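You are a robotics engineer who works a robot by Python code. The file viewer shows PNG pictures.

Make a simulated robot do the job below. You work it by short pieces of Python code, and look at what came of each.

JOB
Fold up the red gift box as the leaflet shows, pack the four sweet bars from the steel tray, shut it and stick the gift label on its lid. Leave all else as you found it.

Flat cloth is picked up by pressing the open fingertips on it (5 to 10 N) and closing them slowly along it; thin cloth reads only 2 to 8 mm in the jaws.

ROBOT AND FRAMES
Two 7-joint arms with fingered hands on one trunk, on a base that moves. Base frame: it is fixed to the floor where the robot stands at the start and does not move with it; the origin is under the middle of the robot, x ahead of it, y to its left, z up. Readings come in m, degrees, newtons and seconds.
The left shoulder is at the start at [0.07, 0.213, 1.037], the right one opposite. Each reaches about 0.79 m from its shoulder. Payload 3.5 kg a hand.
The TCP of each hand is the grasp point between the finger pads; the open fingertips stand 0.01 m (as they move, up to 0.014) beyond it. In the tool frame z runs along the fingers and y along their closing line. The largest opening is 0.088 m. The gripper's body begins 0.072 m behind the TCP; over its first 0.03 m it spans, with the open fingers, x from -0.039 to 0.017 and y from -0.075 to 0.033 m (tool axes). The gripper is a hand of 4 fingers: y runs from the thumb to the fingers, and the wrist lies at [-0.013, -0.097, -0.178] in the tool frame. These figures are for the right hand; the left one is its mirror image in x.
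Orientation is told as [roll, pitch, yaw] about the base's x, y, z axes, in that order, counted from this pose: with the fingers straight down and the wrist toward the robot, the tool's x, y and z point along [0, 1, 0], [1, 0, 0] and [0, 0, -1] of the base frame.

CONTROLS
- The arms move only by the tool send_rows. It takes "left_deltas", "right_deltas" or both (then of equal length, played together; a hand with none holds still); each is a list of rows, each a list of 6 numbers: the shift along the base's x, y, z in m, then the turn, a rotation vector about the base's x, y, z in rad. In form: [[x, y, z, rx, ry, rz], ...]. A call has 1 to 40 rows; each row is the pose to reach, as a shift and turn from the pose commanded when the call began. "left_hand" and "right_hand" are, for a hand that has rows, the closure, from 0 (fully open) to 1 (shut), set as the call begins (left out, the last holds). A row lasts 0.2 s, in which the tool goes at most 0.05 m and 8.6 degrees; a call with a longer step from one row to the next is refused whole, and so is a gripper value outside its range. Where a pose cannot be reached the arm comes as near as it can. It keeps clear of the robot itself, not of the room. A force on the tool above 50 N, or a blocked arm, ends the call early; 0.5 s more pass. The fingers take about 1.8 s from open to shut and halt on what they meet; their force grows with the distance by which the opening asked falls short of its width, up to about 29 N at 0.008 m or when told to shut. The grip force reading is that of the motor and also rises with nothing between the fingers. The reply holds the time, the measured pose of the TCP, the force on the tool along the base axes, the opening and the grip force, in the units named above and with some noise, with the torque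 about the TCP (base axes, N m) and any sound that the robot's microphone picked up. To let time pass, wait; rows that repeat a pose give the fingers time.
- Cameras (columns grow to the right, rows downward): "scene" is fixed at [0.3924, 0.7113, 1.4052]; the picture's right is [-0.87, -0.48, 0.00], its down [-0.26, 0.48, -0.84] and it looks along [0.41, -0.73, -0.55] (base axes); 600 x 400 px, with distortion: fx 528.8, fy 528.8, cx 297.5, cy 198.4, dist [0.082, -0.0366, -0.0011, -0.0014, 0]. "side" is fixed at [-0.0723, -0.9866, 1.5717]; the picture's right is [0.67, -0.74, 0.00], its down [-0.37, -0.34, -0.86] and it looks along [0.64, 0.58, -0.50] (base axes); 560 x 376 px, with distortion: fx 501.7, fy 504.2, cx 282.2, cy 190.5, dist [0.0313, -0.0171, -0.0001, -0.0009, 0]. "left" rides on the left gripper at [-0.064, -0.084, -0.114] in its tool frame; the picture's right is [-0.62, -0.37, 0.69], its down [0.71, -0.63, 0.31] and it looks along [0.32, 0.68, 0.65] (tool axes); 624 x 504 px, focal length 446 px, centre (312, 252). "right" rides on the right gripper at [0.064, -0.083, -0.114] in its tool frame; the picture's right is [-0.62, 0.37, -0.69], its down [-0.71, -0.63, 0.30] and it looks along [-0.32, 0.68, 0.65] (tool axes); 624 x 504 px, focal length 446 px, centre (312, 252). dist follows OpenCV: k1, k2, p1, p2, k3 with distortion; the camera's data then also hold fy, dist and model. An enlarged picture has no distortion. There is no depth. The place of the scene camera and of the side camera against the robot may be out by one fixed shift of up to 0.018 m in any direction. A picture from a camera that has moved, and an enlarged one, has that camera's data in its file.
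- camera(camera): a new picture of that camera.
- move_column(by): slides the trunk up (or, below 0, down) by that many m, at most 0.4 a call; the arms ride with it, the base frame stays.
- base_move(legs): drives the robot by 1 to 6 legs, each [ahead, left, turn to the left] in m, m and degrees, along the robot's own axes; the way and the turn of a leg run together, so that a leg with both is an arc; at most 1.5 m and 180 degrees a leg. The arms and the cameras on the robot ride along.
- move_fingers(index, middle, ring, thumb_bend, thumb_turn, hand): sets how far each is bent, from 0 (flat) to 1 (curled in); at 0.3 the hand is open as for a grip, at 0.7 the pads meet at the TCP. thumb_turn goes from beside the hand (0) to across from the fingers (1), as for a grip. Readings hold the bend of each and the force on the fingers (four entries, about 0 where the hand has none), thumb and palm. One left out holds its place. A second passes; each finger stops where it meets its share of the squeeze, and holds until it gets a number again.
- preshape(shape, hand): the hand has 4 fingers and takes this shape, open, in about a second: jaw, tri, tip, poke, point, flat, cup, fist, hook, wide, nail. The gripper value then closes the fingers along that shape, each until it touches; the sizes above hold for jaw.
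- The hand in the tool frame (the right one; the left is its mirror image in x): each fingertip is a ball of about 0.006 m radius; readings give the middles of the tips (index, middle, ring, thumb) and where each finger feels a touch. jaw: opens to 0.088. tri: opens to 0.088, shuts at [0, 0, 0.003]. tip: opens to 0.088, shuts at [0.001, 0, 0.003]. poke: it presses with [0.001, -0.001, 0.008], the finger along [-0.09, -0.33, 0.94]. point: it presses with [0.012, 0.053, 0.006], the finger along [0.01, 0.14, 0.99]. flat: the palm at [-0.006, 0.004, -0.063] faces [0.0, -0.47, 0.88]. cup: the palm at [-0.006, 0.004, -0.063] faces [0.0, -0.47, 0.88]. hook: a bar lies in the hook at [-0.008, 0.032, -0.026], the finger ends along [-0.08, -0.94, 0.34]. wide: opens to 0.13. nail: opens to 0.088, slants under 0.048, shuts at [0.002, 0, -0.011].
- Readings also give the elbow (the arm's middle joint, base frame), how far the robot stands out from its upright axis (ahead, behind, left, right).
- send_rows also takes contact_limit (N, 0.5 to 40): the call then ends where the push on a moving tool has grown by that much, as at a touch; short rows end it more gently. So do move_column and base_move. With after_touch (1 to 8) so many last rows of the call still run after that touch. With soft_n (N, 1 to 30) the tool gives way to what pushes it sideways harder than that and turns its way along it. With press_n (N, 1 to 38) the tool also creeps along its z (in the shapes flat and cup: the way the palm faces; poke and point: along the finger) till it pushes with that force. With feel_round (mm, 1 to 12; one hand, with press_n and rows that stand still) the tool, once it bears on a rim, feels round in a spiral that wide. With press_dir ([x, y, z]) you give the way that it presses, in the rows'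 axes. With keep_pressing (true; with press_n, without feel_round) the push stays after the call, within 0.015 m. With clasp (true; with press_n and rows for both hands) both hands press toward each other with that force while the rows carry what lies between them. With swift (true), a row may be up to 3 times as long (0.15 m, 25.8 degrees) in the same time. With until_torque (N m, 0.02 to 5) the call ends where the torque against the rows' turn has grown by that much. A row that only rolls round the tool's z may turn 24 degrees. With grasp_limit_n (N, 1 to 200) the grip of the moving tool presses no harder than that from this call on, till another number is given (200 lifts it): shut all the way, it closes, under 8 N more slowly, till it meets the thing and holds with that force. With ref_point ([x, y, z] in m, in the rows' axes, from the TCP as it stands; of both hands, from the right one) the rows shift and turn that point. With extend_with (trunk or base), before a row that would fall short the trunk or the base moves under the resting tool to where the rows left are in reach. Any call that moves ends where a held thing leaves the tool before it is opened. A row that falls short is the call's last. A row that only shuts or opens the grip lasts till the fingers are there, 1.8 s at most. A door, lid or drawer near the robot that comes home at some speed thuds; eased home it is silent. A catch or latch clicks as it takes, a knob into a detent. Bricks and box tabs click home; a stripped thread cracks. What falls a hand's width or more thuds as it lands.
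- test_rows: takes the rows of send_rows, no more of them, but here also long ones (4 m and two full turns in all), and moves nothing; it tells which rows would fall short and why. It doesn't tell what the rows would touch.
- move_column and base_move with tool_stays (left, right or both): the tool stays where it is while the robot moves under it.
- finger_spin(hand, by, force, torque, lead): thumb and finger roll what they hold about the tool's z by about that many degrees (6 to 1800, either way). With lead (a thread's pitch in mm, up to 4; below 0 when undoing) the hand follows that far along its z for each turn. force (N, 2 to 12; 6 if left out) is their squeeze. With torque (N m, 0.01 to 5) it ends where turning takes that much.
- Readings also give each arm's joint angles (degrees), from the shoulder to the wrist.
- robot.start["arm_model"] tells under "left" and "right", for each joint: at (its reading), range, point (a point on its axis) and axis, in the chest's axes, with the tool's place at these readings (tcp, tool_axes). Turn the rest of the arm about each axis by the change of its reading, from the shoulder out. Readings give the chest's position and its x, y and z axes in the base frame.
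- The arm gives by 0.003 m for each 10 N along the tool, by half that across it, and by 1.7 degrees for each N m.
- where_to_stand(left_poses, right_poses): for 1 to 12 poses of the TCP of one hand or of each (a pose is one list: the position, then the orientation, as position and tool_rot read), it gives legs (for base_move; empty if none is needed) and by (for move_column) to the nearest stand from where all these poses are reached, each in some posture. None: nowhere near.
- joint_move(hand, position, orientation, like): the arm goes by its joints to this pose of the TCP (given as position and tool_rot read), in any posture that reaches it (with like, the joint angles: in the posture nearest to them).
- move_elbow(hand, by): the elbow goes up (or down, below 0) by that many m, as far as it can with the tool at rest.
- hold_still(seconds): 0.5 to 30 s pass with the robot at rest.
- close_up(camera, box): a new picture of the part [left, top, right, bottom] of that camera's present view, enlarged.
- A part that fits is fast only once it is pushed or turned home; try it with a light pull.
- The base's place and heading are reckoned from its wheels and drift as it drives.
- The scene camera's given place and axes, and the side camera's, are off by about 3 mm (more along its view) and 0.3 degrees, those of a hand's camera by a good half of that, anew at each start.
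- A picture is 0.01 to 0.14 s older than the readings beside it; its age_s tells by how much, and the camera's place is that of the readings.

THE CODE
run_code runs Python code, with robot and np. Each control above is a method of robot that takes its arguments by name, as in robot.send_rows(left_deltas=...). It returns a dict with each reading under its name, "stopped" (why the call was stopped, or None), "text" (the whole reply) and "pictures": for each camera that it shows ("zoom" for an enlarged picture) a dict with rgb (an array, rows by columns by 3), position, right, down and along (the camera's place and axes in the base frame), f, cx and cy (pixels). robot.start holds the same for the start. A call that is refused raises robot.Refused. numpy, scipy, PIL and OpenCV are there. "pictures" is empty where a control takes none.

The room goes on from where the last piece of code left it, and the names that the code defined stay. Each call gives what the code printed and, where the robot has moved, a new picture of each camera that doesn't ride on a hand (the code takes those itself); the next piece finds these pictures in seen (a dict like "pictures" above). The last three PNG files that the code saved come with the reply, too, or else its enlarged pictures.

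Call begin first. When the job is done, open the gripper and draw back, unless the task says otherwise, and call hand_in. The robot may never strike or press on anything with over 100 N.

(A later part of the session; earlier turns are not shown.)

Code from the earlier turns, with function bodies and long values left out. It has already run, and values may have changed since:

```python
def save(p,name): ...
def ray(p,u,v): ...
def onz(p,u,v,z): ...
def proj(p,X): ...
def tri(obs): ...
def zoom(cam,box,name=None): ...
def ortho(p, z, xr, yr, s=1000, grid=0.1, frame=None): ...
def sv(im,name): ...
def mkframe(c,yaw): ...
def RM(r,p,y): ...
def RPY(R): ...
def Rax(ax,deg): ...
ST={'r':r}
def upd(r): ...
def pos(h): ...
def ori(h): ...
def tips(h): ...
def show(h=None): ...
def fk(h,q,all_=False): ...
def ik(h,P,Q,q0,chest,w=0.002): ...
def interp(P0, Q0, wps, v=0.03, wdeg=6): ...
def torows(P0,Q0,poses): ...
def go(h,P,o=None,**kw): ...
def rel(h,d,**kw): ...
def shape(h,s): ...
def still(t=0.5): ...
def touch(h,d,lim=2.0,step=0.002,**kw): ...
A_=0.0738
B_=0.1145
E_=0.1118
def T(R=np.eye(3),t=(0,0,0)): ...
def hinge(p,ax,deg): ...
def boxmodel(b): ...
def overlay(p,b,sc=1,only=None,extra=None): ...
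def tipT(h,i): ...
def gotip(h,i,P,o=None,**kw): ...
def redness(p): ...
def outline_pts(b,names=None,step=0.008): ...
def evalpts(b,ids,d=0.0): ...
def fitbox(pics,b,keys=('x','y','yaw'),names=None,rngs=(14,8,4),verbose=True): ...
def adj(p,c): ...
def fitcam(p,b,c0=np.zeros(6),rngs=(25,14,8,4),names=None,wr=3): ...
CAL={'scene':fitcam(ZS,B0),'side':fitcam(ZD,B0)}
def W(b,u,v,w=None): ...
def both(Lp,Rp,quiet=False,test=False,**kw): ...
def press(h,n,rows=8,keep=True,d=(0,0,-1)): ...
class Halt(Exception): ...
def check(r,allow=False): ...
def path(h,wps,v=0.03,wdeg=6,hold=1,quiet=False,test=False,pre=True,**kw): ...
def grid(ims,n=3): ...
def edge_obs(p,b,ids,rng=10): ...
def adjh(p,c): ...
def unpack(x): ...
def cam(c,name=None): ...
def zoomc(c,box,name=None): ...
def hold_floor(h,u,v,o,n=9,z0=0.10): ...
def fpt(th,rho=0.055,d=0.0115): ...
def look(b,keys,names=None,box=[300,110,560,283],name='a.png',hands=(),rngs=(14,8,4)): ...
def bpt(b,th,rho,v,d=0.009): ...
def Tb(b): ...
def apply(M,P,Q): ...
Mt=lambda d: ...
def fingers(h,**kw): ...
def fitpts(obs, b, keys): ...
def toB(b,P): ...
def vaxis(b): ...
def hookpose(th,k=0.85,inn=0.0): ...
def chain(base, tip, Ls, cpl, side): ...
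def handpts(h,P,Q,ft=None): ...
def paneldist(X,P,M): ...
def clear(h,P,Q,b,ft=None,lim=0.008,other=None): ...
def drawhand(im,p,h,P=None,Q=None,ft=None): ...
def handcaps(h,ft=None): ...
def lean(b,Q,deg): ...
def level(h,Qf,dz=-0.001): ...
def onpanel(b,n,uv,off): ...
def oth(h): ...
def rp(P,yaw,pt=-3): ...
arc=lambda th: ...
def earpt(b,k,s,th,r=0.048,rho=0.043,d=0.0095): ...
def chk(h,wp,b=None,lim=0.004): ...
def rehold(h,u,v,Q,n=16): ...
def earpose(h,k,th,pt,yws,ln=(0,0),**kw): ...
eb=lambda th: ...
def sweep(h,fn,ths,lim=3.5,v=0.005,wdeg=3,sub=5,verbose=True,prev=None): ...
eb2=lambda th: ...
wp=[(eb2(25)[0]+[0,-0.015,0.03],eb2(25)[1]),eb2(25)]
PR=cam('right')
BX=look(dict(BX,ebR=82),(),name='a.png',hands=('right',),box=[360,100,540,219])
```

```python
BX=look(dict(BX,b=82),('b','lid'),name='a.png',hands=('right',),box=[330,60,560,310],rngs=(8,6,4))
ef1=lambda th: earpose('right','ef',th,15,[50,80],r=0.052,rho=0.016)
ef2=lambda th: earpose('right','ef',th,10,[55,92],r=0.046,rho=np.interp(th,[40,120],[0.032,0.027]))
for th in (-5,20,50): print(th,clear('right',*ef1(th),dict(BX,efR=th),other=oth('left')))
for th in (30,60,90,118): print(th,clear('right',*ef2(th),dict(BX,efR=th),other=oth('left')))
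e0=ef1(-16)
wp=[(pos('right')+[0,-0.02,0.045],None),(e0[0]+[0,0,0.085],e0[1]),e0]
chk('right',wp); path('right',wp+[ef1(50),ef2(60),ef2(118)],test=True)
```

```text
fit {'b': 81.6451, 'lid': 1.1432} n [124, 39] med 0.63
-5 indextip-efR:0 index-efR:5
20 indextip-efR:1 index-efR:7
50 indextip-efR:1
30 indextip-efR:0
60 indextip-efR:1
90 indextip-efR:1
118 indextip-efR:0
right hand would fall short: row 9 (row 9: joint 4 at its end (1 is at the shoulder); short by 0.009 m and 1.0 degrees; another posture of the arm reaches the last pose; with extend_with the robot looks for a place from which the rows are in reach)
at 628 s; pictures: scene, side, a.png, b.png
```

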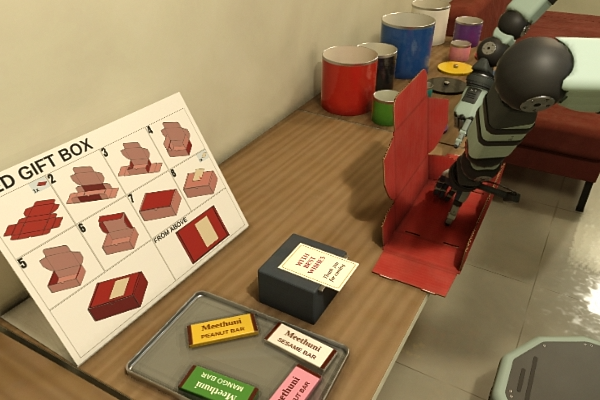

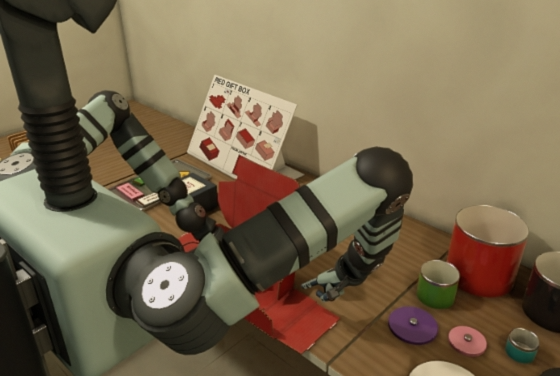

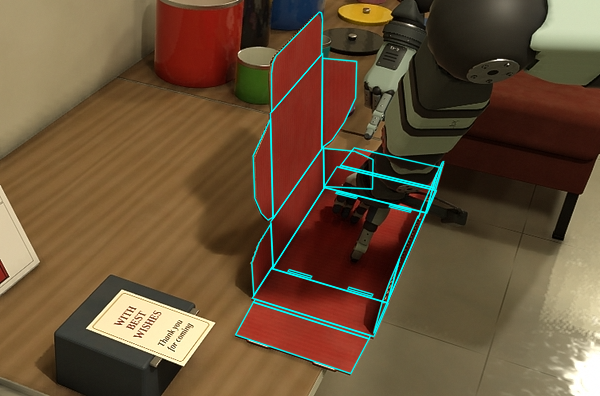

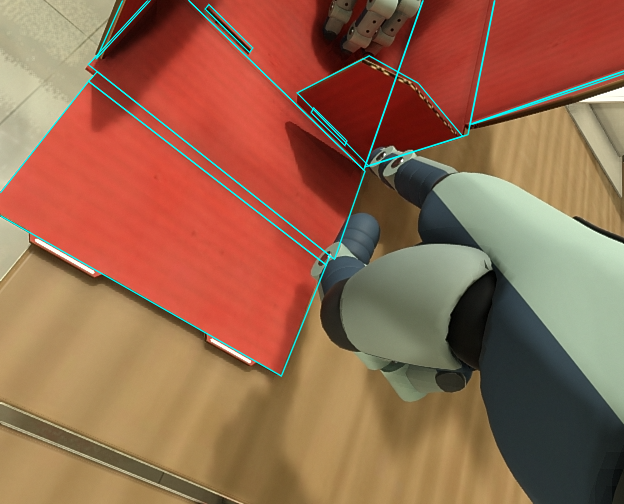

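```python
ef1=lambda th: earpose('right','ef',th,15,[58,85],r=0.052,rho=0.016)
wp=[rp(W(BX,0.0,-0.20,0.05),72,15),rp(W(BX,-0.095,-0.198,0.022),62,15),ef1(-14)]
chk('right',wp)
if path('right',wp+[ef1(50),ef2(60),ef2(118)],test=True):
    path('right',wp,v=0.015,quiet=True)
    sweep('right',ef1,(5,15,25,35,50),prev=-14)
    path('right',[ef1(35),ef1(18),ef2(15)],v=0.008,quiet=True)
    sweep('right',ef2,(40,60,80,100,110,118),prev=15)
    PR=cam('right'); sv(overlay(PR,dict(BX,efR=115)),'c.png')
    path('right',[ef2(t) for t in (105,90,75,62)],v=0.008,quiet=True); print(ST['r']['right_finger forces'])
    rel('right',(0.0,-0.03,0.04),quiet=True)
    BX=look(dict(BX,efR=82),(),name='a.png',hands=('right',),box=[360,100,540,219])
```

```text
every row is in reach
5:0.7 15:0.8 25:1.5 35:1.0 50:0.4
40:0.1 60:0.6 80:0.6 100:1.0 110:0.7 118:0.7
[0.1, 0.0, 0.1, 0.1, 0.0, 0.0]
at 661 s; pictures: scene, side, c.png, a.png, b.png
```

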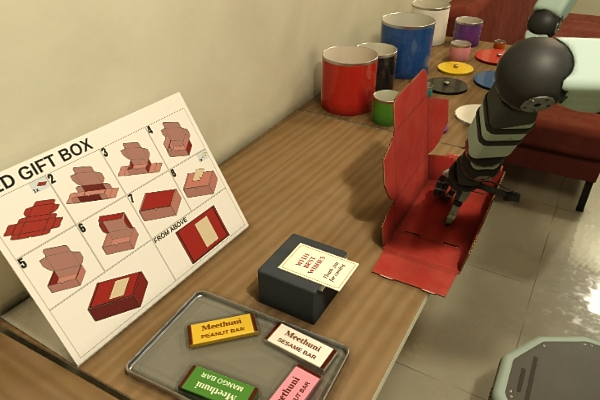

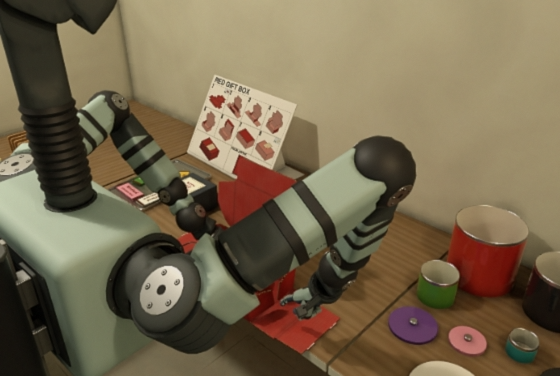

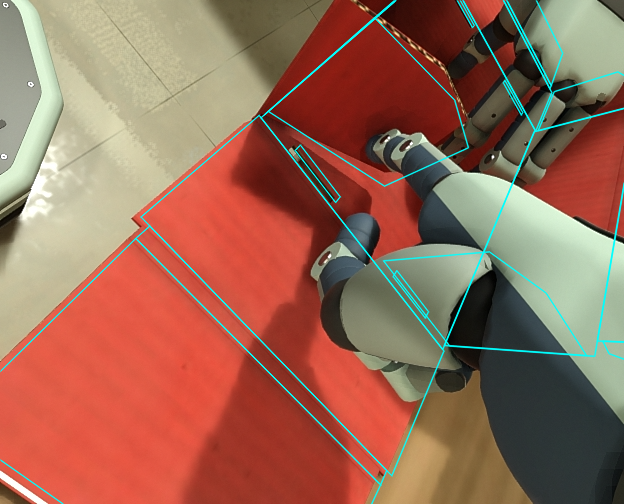

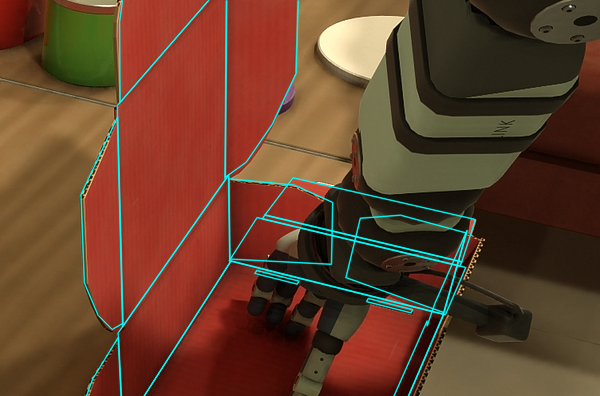

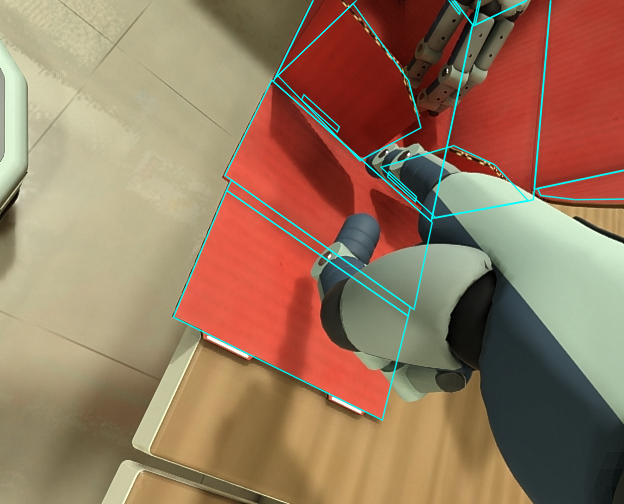

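```python
path('right',[(pos('right')+[0.02,-0.03,0.03],None),(np.array([0.56,-0.60,0.88]),RM(0,10,65))],quiet=True)
rel('left',(0,0,0.012),quiet=True); rel('left',(-0.01,0,0.10),quiet=True)
go('left',(0.52,-0.08,0.91),(0,10,-55),quiet=True)
still()
BX=look(dict(BX,f=83),('x','y','yaw','b','lid','efR','ebR'),name='a.png',hands=('left','right'),box=[330,60,560,310],rngs=(8,6,4))
z=zoomc('scene',[380,140,520,290]); sv(overlay(z,BX,2),'c.png')
```

```text
fit {'x': 0.5699, 'y': -0.2659, 'yaw': 0.1656, 'b': 80.0276, 'lid': 3.1318, 'efR': 58.5477, 'ebR': 95.2554} n [206, 58, 57] med 1.08
at 672 s; pictures: scene, side, a.png, b.png, c.png
```

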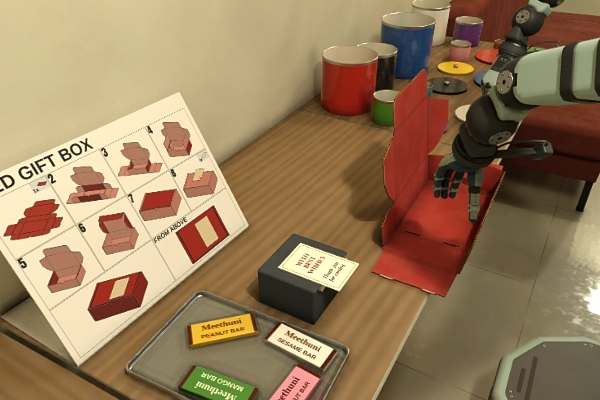

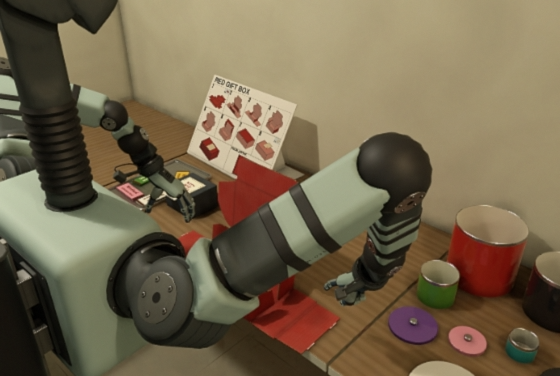

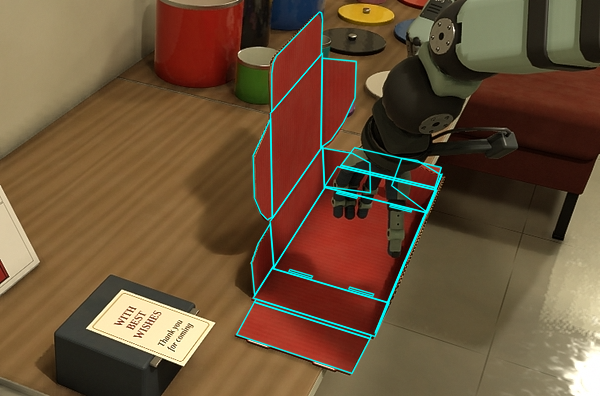

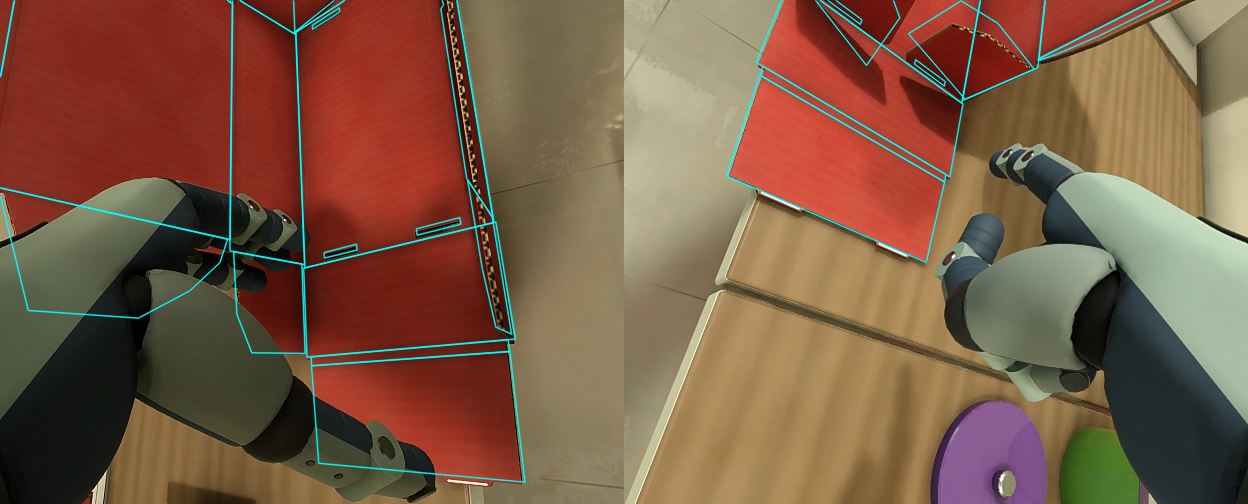

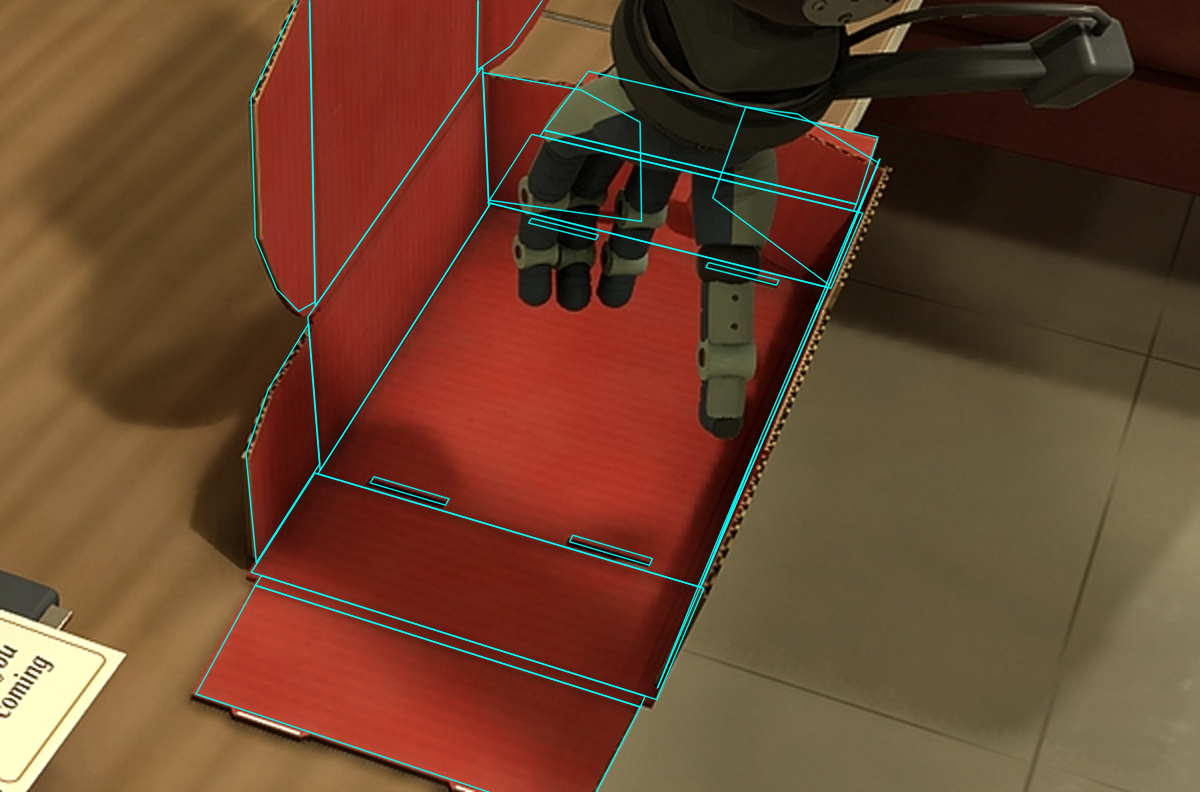

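```python
BX.update(ebR=82,efR=82,f=82,b=81.5,lid=1.2)
r=upd(robot.base_move(legs=[[0,0.205,0]],tool_stays='right')); print(r['robot x, y, heading'],r['stopped'])
shape('right','jaw'); upd(robot.send_rows(right_deltas=[[0]*6]*2,right_hand=0))
fingers('left',index=0,middle=1,ring=1,thumb_bend=1,thumb_turn=1); still(3); print(ST['r']['left_fingertips'])
go('left',(0.50,-0.03,0.89),(0,10,-60),quiet=True); go('right',(0.53,-0.46,0.91),(0,10,60),quiet=True); still()
PL=cam('left');PR=cam('right');z=zoomc('scene',[330,60,560,310])
nm=['oL','iL','oR','iR','lid','t','dL']
b1=fitbox([PL,PR],BX,('x','y','yaw'),names=nm[:4]); b2=fitbox([z],BX,('x','y','yaw'),names=nm[:4])
sv(np.hstack([overlay(PL,b1),overlay(PR,b1)]),'b.png')
```

```text
[0.1284, -0.1651, -0.2] None
[[-0.0106, 0.0805, -0.0217], [0.0078, -0.0056, -0.0478], [0.0208, -0.0088, -0.0518], [-0.0096, 0.0298, -0.0277]]
fit {'x': 0.5684, 'y': -0.2666, 'yaw': -0.1202} n [36, 22] med 0.4
fit {'x': 0.57, 'y': -0.2645, 'yaw': -0.1071} n [42] med 0.2
at 689 s; pictures: scene, side, b.png
```

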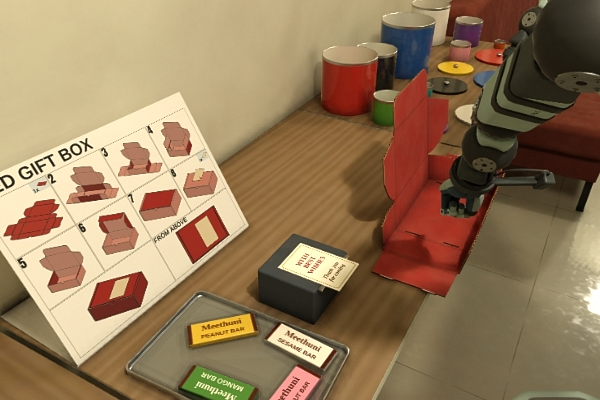

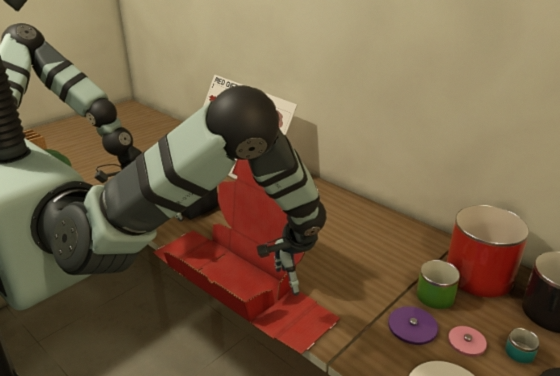

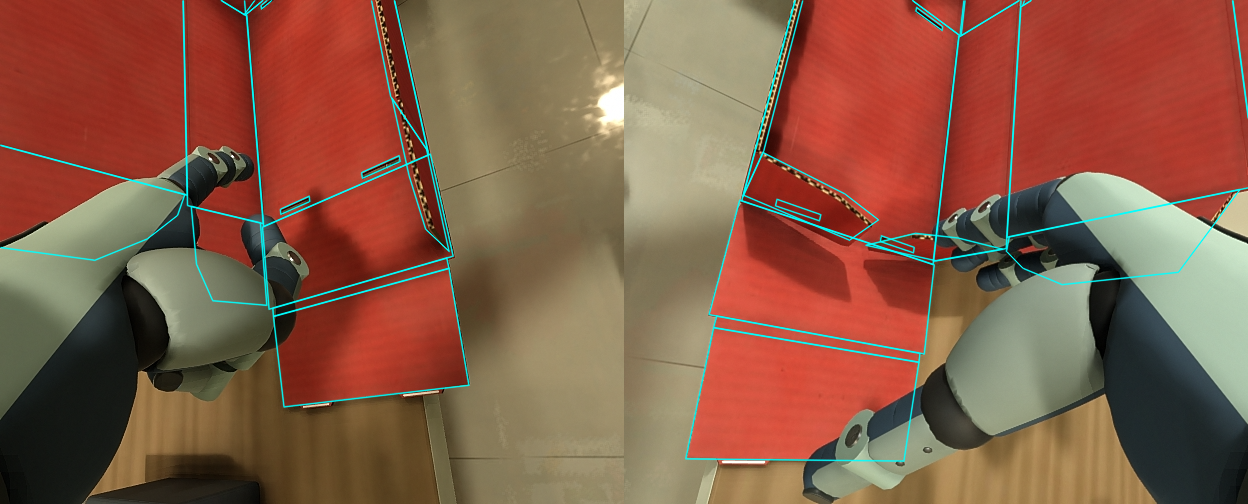

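```python
def sync(b1,b2):
    for c in('scene','side'): CAL[c]=CAL[c]+np.r_[b1['x']-b2['x'],b1['y']-b2['y'],0,0,0,0]
sync(b1,b2); BX=dict(b1)
Qh=level('right',lambda p:lean(BX,RM(0,p,72),14))
Pt=W(BX,0.002,0.0,0.024)
wp=[(Pt+[-0.01,-0.02,0.10],Qh),(Pt+[0,0,0.05],Qh),(Pt,Qh)]; chk('right',wp); path('right',wp,v=0.02,quiet=True)
rehold('right',0.002,0.0,Qh)
tl=tipT('left',0)
def lp(P,yaw,pt=10): Q=RM(0,pt,yaw); return (np.array(P)-Q@tipT('left',0),Q)
lb1=lambda th: earpose('left','eb',th,15,[-85,-70],ln=(-18,0),r=0.052,rho=0.016)
lb2=lambda th,dz=0: earpose('left','eb',th,8,[-88,-68],r=0.046,rho=np.interp(th,[30,120],[0.036,0.026])+dz)
lf1=lambda th: earpose('left','ef',th,15,[-58,-85],r=0.052,rho=0.016)
lf2=lambda th,dz=0: earpose('left','ef',th,10,[-55,-92],r=0.046,rho=np.interp(th,[30,120],[0.036,0.026])+dz)
for fn,k,ths in ((lb1,'ebL',(-5,20,50)),(lb2,'ebL',(30,70,118)),(lf1,'efL',(-5,50)),(lf2,'efL',(30,118))):
    for th in ths: print(k,th,clear('left',*fn(th),dict(BX,**{k:th}),other=oth('right')),np.round(fn(th)[0],3))
wp=[lp(W(BX,0.02,0.21,0.07),-70),lp(W(BX,0.10,0.20,0.03),-85,15),lb1(-14)]
chk('left',wp); path('left',wp+[lb1(50),lb2(118)],test=True)
N,X,Rr=handpts('left',*lb1(-14)); m=(X[:,1]+Rr>0.04)&(X[:,0]+Rr>0.62); print('lowest over dispenser',(X[m,2]-Rr[m]).min() if m.any() else None)
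N,X,Rr=handpts('left',*wp[1]); m=(X[:,1]+Rr>0.04)&(X[:,0]+Rr>0.62); print('lowest over dispenser',(X[m,2]-Rr[m]).min() if m.any() else None)
```

```text
right p [0.5715, -0.2663, 0.7686] rot [-13.7, -1.0, 71.2] F [-0.2, -3.9, 16.9] w 0.0795 ff [2.7, 5.3, 0.0, 0.1, 9.0, 0.0] q [108, 21, 17, 113, -16, 18, -97]
right joints allow a turn about the tool's z of: [60.0, -110.0]
ebL -5 indextip-ebL:1 index-ebL:1 [ 0.662 -0.02   0.775]
ebL 20 indextip-ebL:1 index-ebL:3 [ 0.636 -0.019  0.78 ]
ebL 50 indextip-ebL:1 index-ebL:5 [ 0.606 -0.03   0.784]
ebL 30 indextip-ebL:0 index-ebL:2 [ 0.634 -0.027  0.79 ]
ebL 70 indextip-ebL:1 index-ebL:7 [ 0.599 -0.047  0.79 ]
ebL 118 indextip-ebL:1 [ 0.581 -0.087  0.785]
efL -5 indextip-efL:1 index-efL:1 [ 0.444 -0.027  0.777]
efL 50 indextip-efL:1 index-efL:5 [ 0.507 -0.032  0.783]
efL 30 indextip-efL:0 index-efL:5 [ 0.478 -0.031  0.793]
efL 118 indextip-efL:0 [ 0.549 -0.085  0.788]
every row is in reach
lowest over dispenser 0.9021162532691419
lowest over dispenser 0.8816638463448723
at 699 s; pictures: scene, side
```

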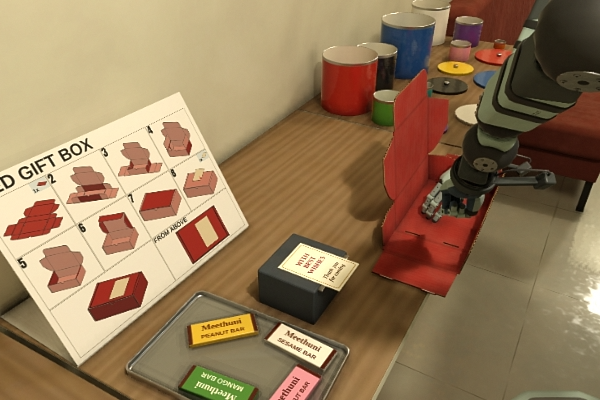

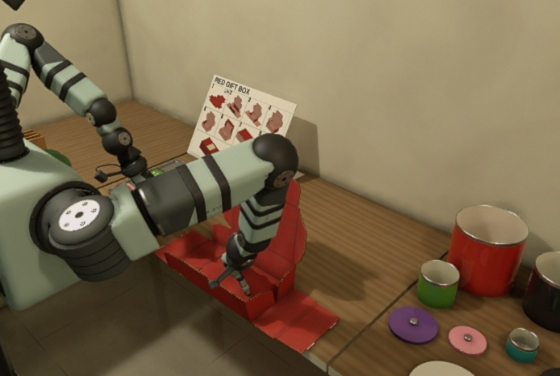

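```python
path('left',wp,v=0.015,quiet=True)
sweep('left',lb1,(5,15,25,35,50),prev=-14)
path('left',[lb1(35),lb1(18),lb2(14)],v=0.008,quiet=True)
sweep('left',lb2,(40,60,80,100,110,118),prev=14)
PL=cam('left'); sv(overlay(PL,dict(BX,ebL=115)),'c.png')
lb3=lambda th: earpose('left','eb',th,8,[-88,-68],r=0.046,rho=np.interp(th,[80,118],[0.020,0.026]))
path('left',[lb3(t) for t in (105,90,75,62)],v=0.008,quiet=True); print(ST['r']['left_finger forces'])
rel('left',(-0.015,0.03,0.03),quiet=True)
BX=look(dict(BX,ebL=82),('b',),names=['lid','t','dL','dR'],name='a.png',hands=('left',),box=[330,60,560,310],rngs=(8,6,4))
```

```text
5:0.3 15:0.7 25:0.5 35:0.6 50:0.4
40:0.3 60:0.9 80:1.0 100:0.7 110:1.3 118:1.1
[0.0, 0.1, 0.1, 0.0, 0.0, 0.0]
fit {'b': 79.8651} n [39, 3] med 0.73
at 733 s; pictures: scene, side, c.png, a.png, b.png
```

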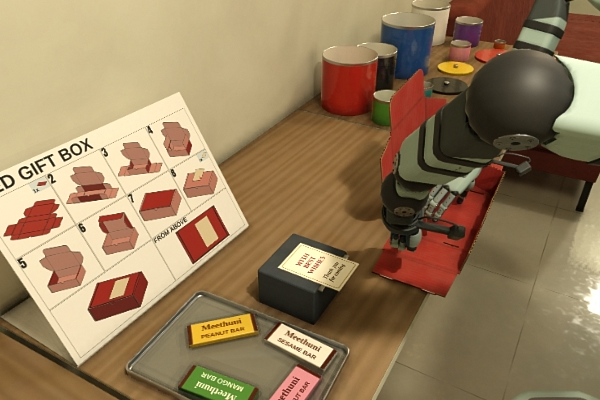

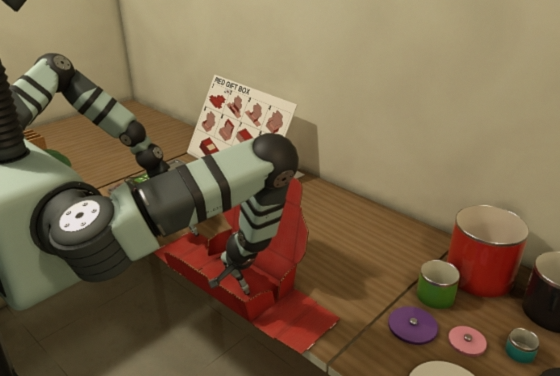

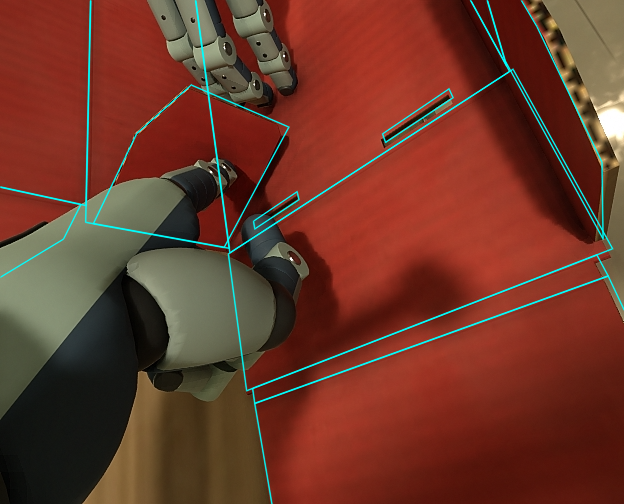

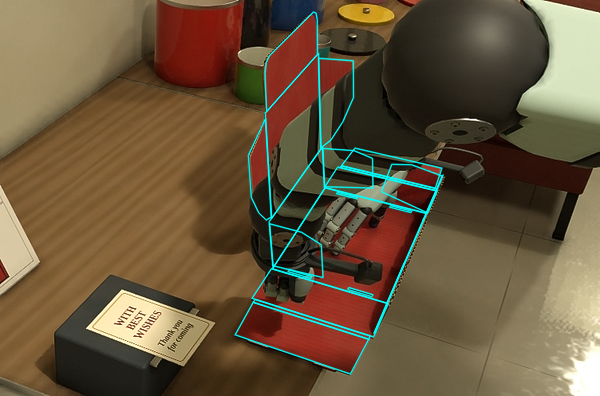

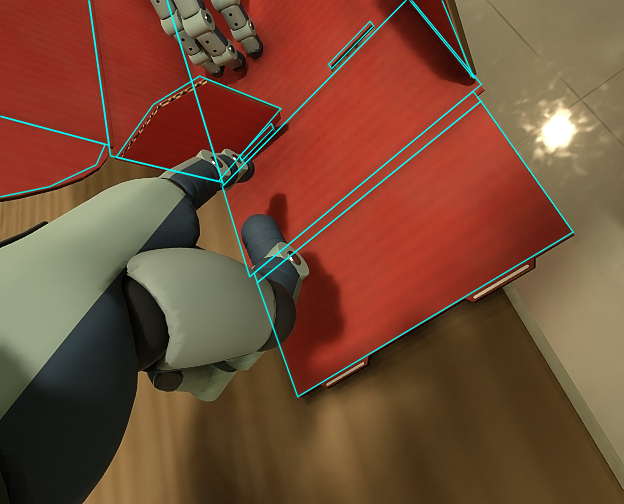

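```python
BX['ebL']=80
wp=[lp(W(BX,0.0,0.20,0.05),-72,15),lp(W(BX,-0.10,0.198,0.022),-62,15),lf1(-14)]
chk('left',wp)
if path('left',wp+[lf1(50),lf2(60),lf2(118)],test=True):
    path('left',wp,v=0.015,quiet=True)
    sweep('left',lf1,(5,15,25,35,50),prev=-14)
    path('left',[lf1(35),lf1(18),lf2(14)],v=0.008,quiet=True)
    sweep('left',lf2,(40,60,80,100,110,118),prev=14)
    PL=cam('left'); sv(overlay(PL,dict(BX,efL=115)),'c.png')
    lf3=lambda th: earpose('left','ef',th,10,[-55,-92],r=0.046,rho=np.interp(th,[80,118],[0.020,0.026]))
    path('left',[lf3(t) for t in (105,90,75,62)],v=0.008,quiet=True); print(ST['r']['left_finger forces'])
    rel('left',(0.0,0.03,0.04),quiet=True)
    BX=look(dict(BX,efL=80),(),name='a.png',hands=('left',),box=[360,140,540,310])
```

```text
every row is in reach
5:0.2 15:0.6 25:0.8 35:0.6 50:1.1
40:0.2 60:1.0 80:0.5 100:0.6 110:0.5 118:0.7
[0.1, 0.0, 0.1, 0.0, 0.0, 0.1]
at 767 s; pictures: scene, side, c.png, a.png, b.png
```

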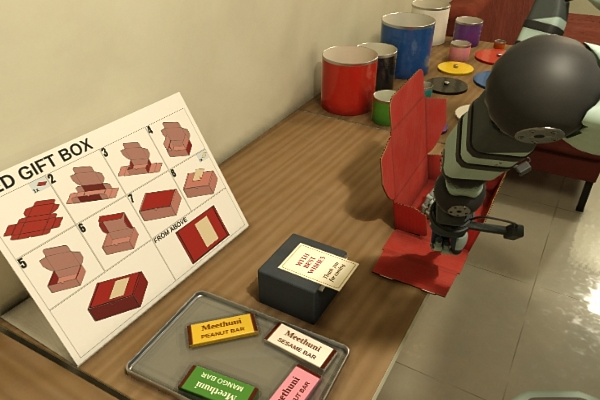

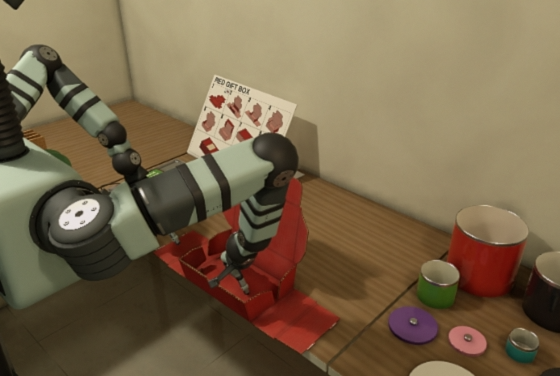

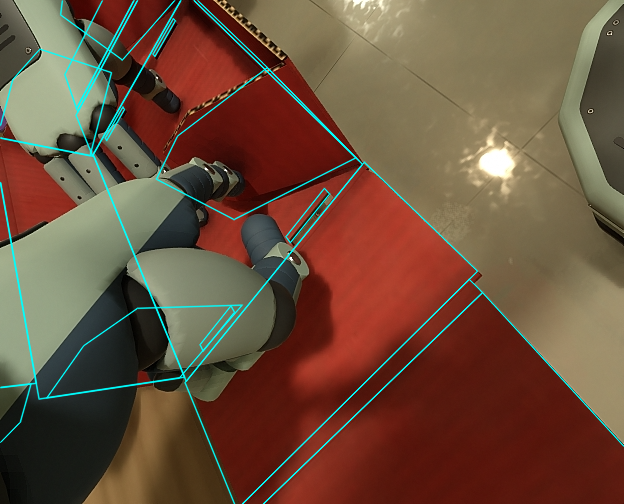

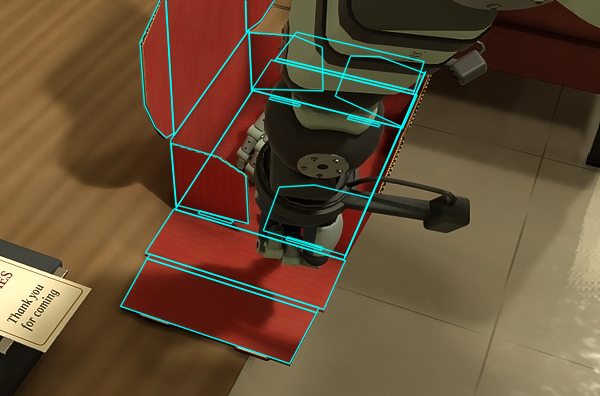

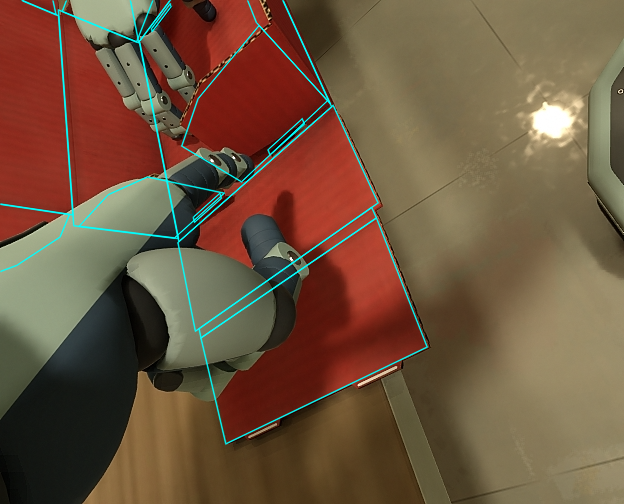

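```python
go('left',(0.50,0.0,0.87),(0,10,-60),quiet=True)
rel('right',(0,0,0.015),quiet=True); rehold('right',0.004,-0.03,Qh)
BX.update(f=79,efL=84)
BX=look(BX,('x','y','yaw'),names=['oL','iL','oR','iR'],name='a.png',hands=('left',),box=[360,140,540,310],rngs=(6,4))
def sidept(b,s,th,u,rho=0.055,d=0.0095):
    sg=1 if s=='L' else -1
    return onpanel(dict(b,**{'o'+s:th}),'o'+s,(u,sg*(B_+rho)),-d)
def sl(th): return lp(sidept(BX,'L',th,np.interp(th,[0,35,70],[-0.061,-0.058,-0.03])),np.interp(th,[0,30,80],[-30,-35,-70]),3)
wp=[lp(W(BX,-0.10,0.20,0.04),-45,5),lp(W(BX,-0.10,0.175,-0.02),-30,3),lp(W(BX,-0.061,0.169,-0.022),-30,3)]
chk('left',wp)
for th in (0,15,30,50,70,90): print(th,clear('left',*sl(th),dict(BX,oL=th),other=oth('right')))
path('left',wp+[sl(t) for t in (0,30,60,90)],test=True)
```

```text
right p [0.5732, -0.295, 0.7708] rot [-13.5, -1.2, 71.3] F [-3.5, -3.2, 15.4] w 0.0804 ff [4.4, 5.5, 0.0, 0.1, 5.5, 0.0] q [109, 25, 13, 112, -20, 14, -101]
right joints allow a turn about the tool's z of: [70.0, -110.0]
fit {'x': 0.5692, 'y': -0.2668, 'yaw': -0.0772} n [53, 35] med 0.83
[ 0.443 -0.049  0.721] index-oL:-2 index-sL:2
0 index-oL:-7 indextip-oL:-6 index-sL:0 indextip-sL:2 index-iL:6
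15 index-oL:-8 indextip-oL:-7 index-sL:-4 indextip-sL:-1 index-iL:0 indextip-iL:5
30 index-sL:-7 index-oL:-7 indextip-oL:-5 index-iL:-4 indextip-sL:-2 indextip-iL:4 palm-iL:6
50 index-oL:-1 index-sL:0 index-iL:0 indextip-oL:0 indextip-sL:1 indextip-iL:4
70 indextip-oL:1 index-oL:5 index-sL:5 indextip-sL:6 index-iL:7
90 indextip-efL:-2 indextip-oL:0 index-efL:6
every row is in reach
at 780 s; pictures: scene, side, a.png, b.png
```

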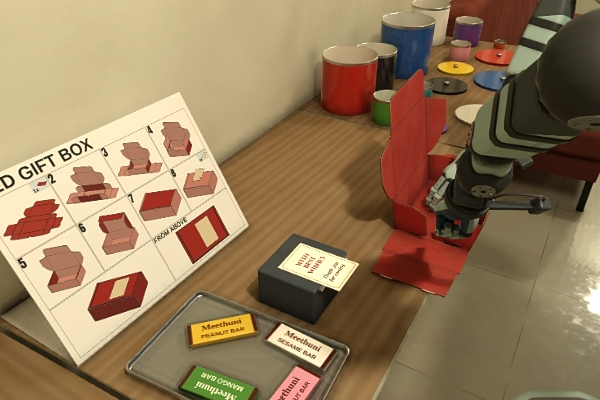

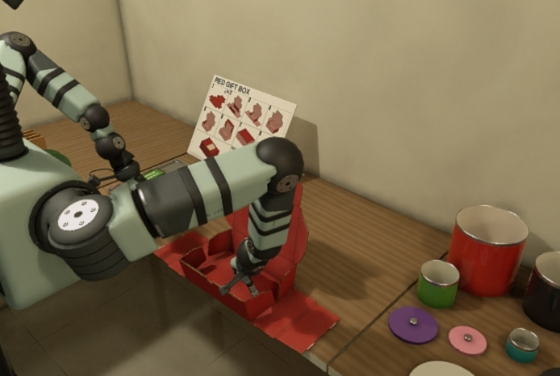

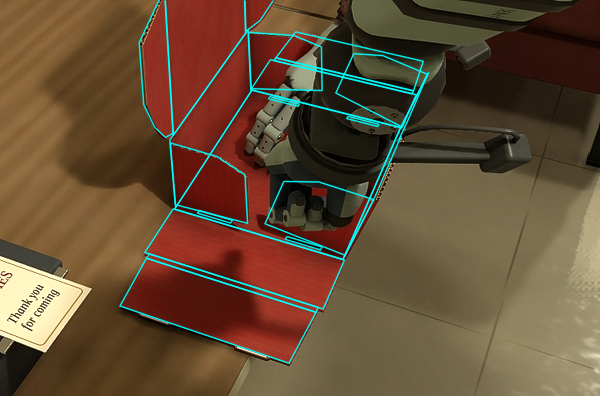

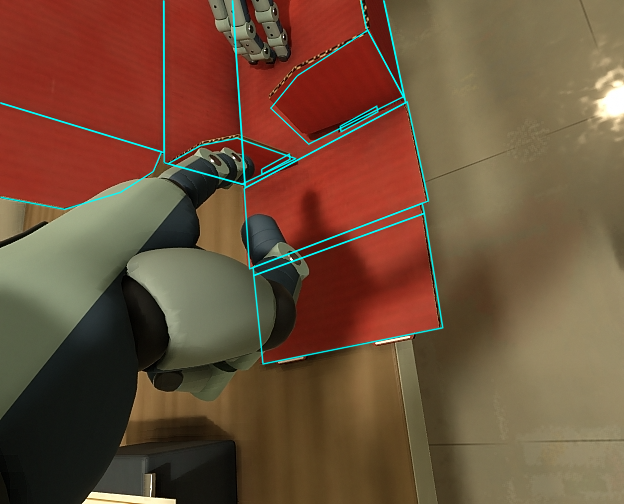

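```python
PL=cam('left'); z=zoomc('left',[150,10,420,228]); sv(z['rgb'],'c.png')
zd=zoomc('side',[160,215,300,309],'b.png')
b=fitpts([(PL,'efL',(-(A_+.066),E_),366,30),(PL,'efL',(-(A_+.063),E_+.044),294,68),(PL,'efL',(-(A_+.051),E_+.0695),270,97),(PL,'efL',(-(A_+.003),E_+.0695),307,138)],BX,('f','efL'))
sv(overlay(z,b),'a.png')
```

```text
{'f': 77.2474, 'efL': 86.136} [ 0.  -4.2 -0.6 -0.1 -4.5  2.3 -4.8 -0.6]
at 782 s; pictures: c.png, b.png, a.png
```

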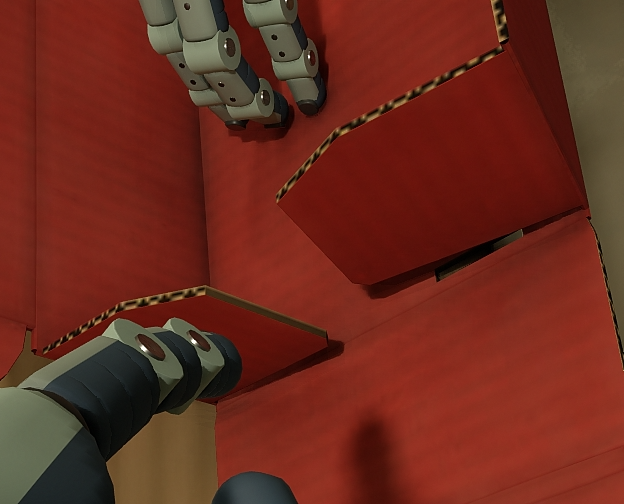

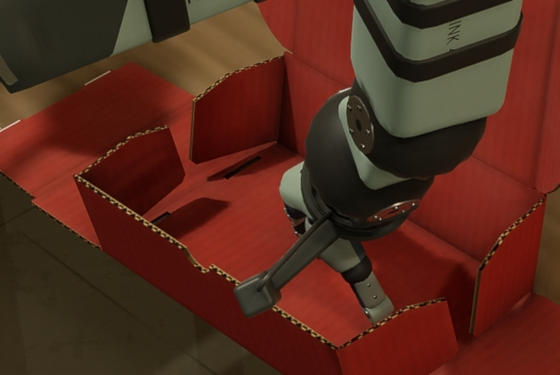

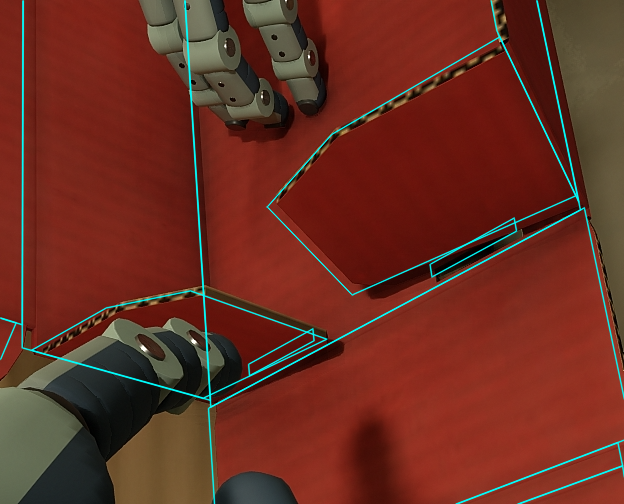

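```python
BX.update(f=77.3,efL=87)
path('left',wp,v=0.015,quiet=True)
sweep('left',sl,(-8,0,10,20,35,50,65),lim=6,prev=-14)
BX=look(dict(BX,oL=66),('oL',),names=['oL','iL'],name='a.png',hands=('left','right'),box=[340,130,540,310])
```

```text
-8:2.9 0:3.0 10:3.0 20:2.1 35:1.3 50:1.1 65:1.6
fit {'oL': 66.6837} n [2, 0, 6] med 0.47
at 800 s; pictures: scene, side, a.png, b.png
```

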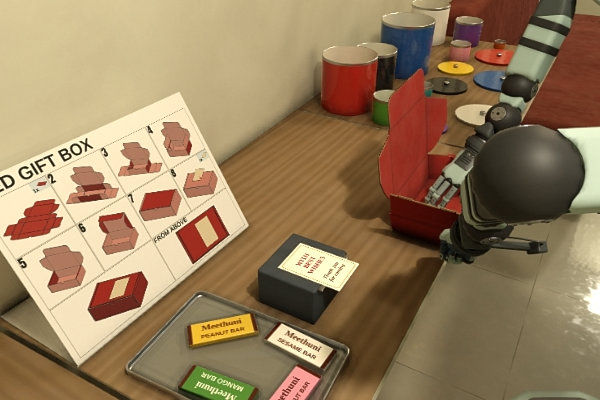

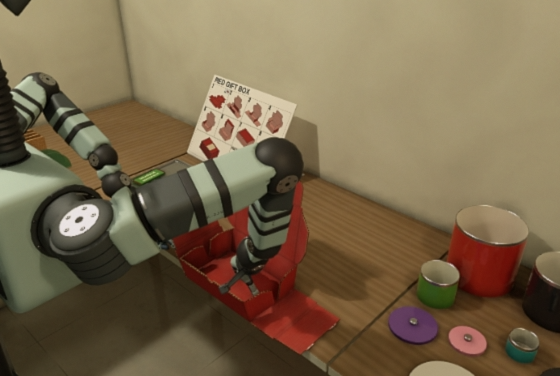

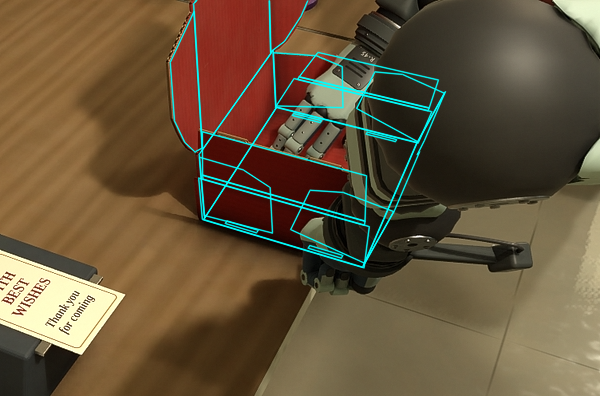

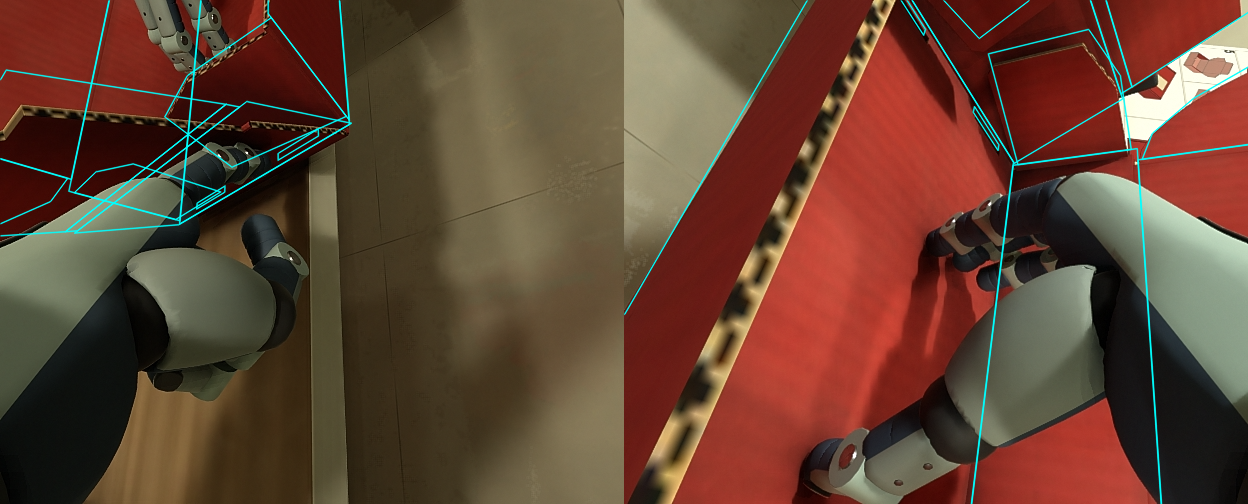

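```python
def sweep(h,fn,ths,lim=3.5,v=0.005,wdeg=3,sub=5,prev=None,raise_=True):
    log=[]
    for th in ths:
        ts=[th] if prev is None else np.linspace(prev,th,max(1,int(np.ceil(abs(th-prev)/sub)))+1)[1:]
        r=path(h,[fn(t) for t in ts],v=v,wdeg=wdeg,quiet=True,hold=1,pre=False,contact_limit=max(lim,3.0)); prev=th
        ff=r[h+'_finger forces']; log.append('%g:%s'%(th,max(ff)))
        if r['stopped'] or max(ff)>lim:
            print(' '.join(log),'LIMIT',r['stopped'] is not None)
            if raise_: show(); raise Halt('force at %g'%th)
            return th
    print(' '.join(log)); return th
th=sweep('left',sl,(72,80,85,89,92,95),lim=4,prev=65,raise_=False)
BX=look(dict(BX,oL=90),(),name='a.png',hands=('left','right'),box=[340,130,540,310])
zd=zoomc('side',[160,195,300,289]); sv(overlay(zd,BX),'c.png')
```

```text
72:1.6 80:4.1 LIMIT False
at 807 s; pictures: scene, side, a.png, b.png, c.png
```

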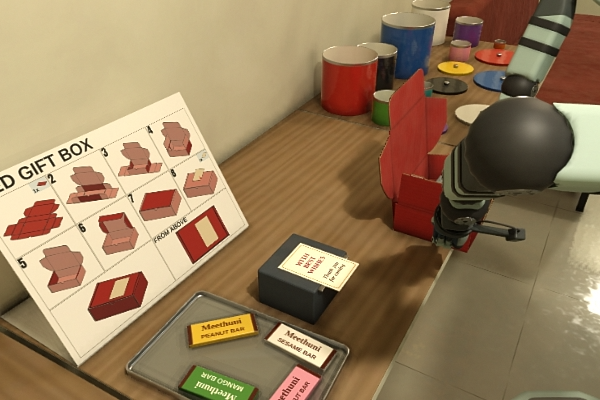

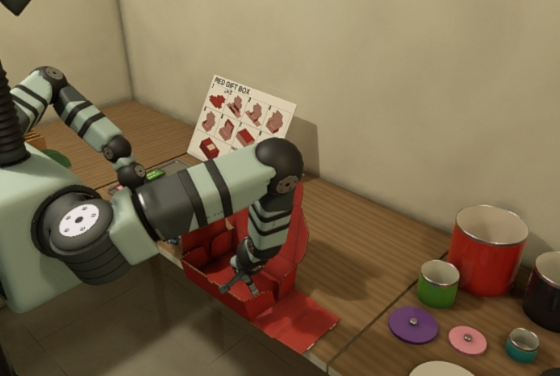

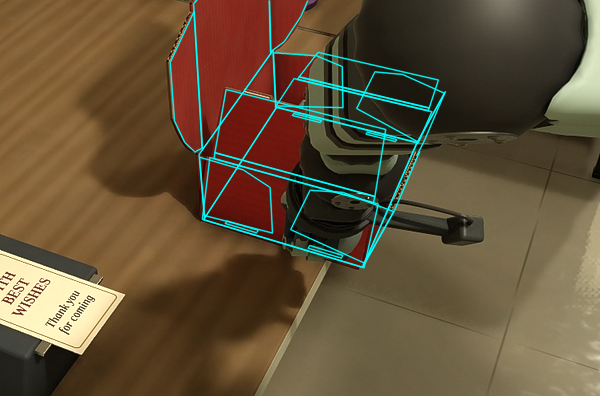

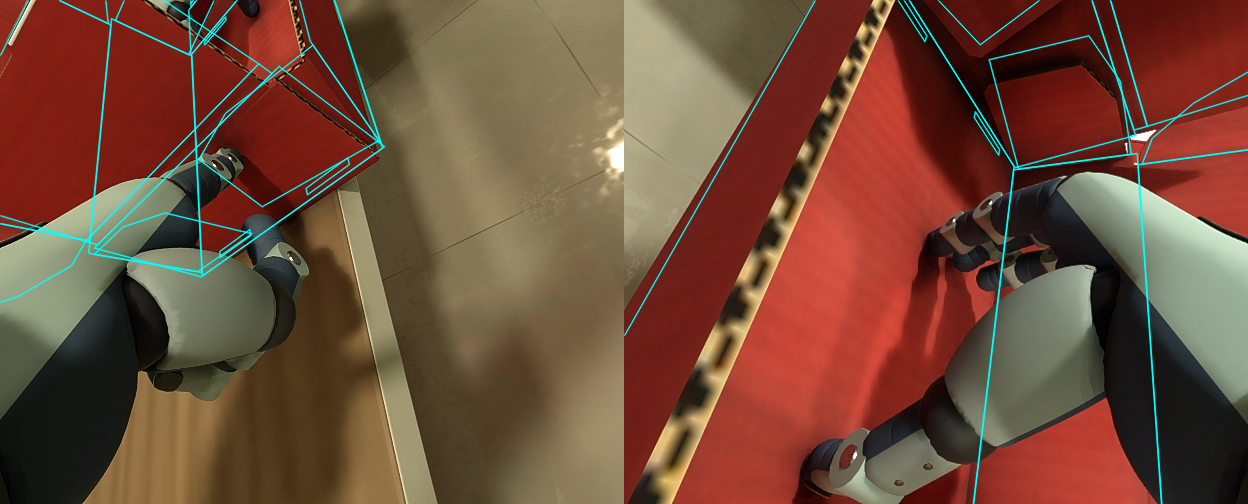

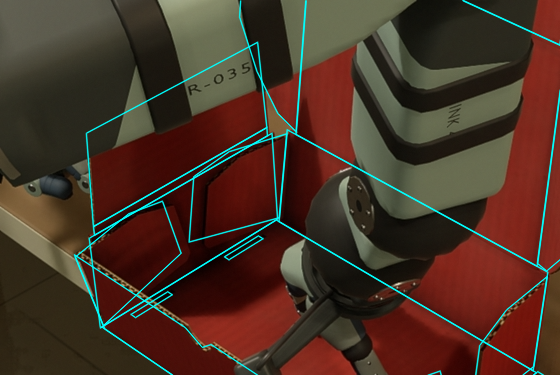

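```python
show(); print(toB(BX,tips('left')[0]), toB(BX,sidept(BX,'L',80,-0.03)))
z=zoomc('scene',[380,160,480,260]); PL=cam('left'); zd=zoomc('side',[160,195,260,262])
sv(np.hstack([z['rgb'],overlay(z,dict(BX,oL=85),only=['oL','iL','floor'])]),'a.png'); sv(overlay(PL,dict(BX,oL=85),2,only=['oL','iL','floor','f']),'b.png'); sv(overlay(zd,dict(BX,oL=85),2,only=['oL','iL','floor']),'c.png')
```

```text
left p [0.5173, -0.06, 0.8016] rot [0.2, 3.1, -69.7] F [1.4, 5.1, 0.3] w 0.0387 ff [4.1, 0.1, 0.0, 0.0, 0.0, 0.1] q [106, 41, 42, 122, 17, 8, -92]
right p [0.575, -0.2933, 0.7712] rot [-13.6, -1.7, 71.2] F [1.0, -0.9, 15.5] w 0.0747 ff [11.1, 0.0, 0.1, 0.0, 4.3, 0.0] q [110, 25, 13, 113, -19, 14, -100]
left joints allow a turn about the tool's z of: [120.0, -40.0]
[-0.0305  0.1247  0.0612] [-0.03    0.1334  0.0553]
at 809 s; pictures: a.png, b.png, c.png
```

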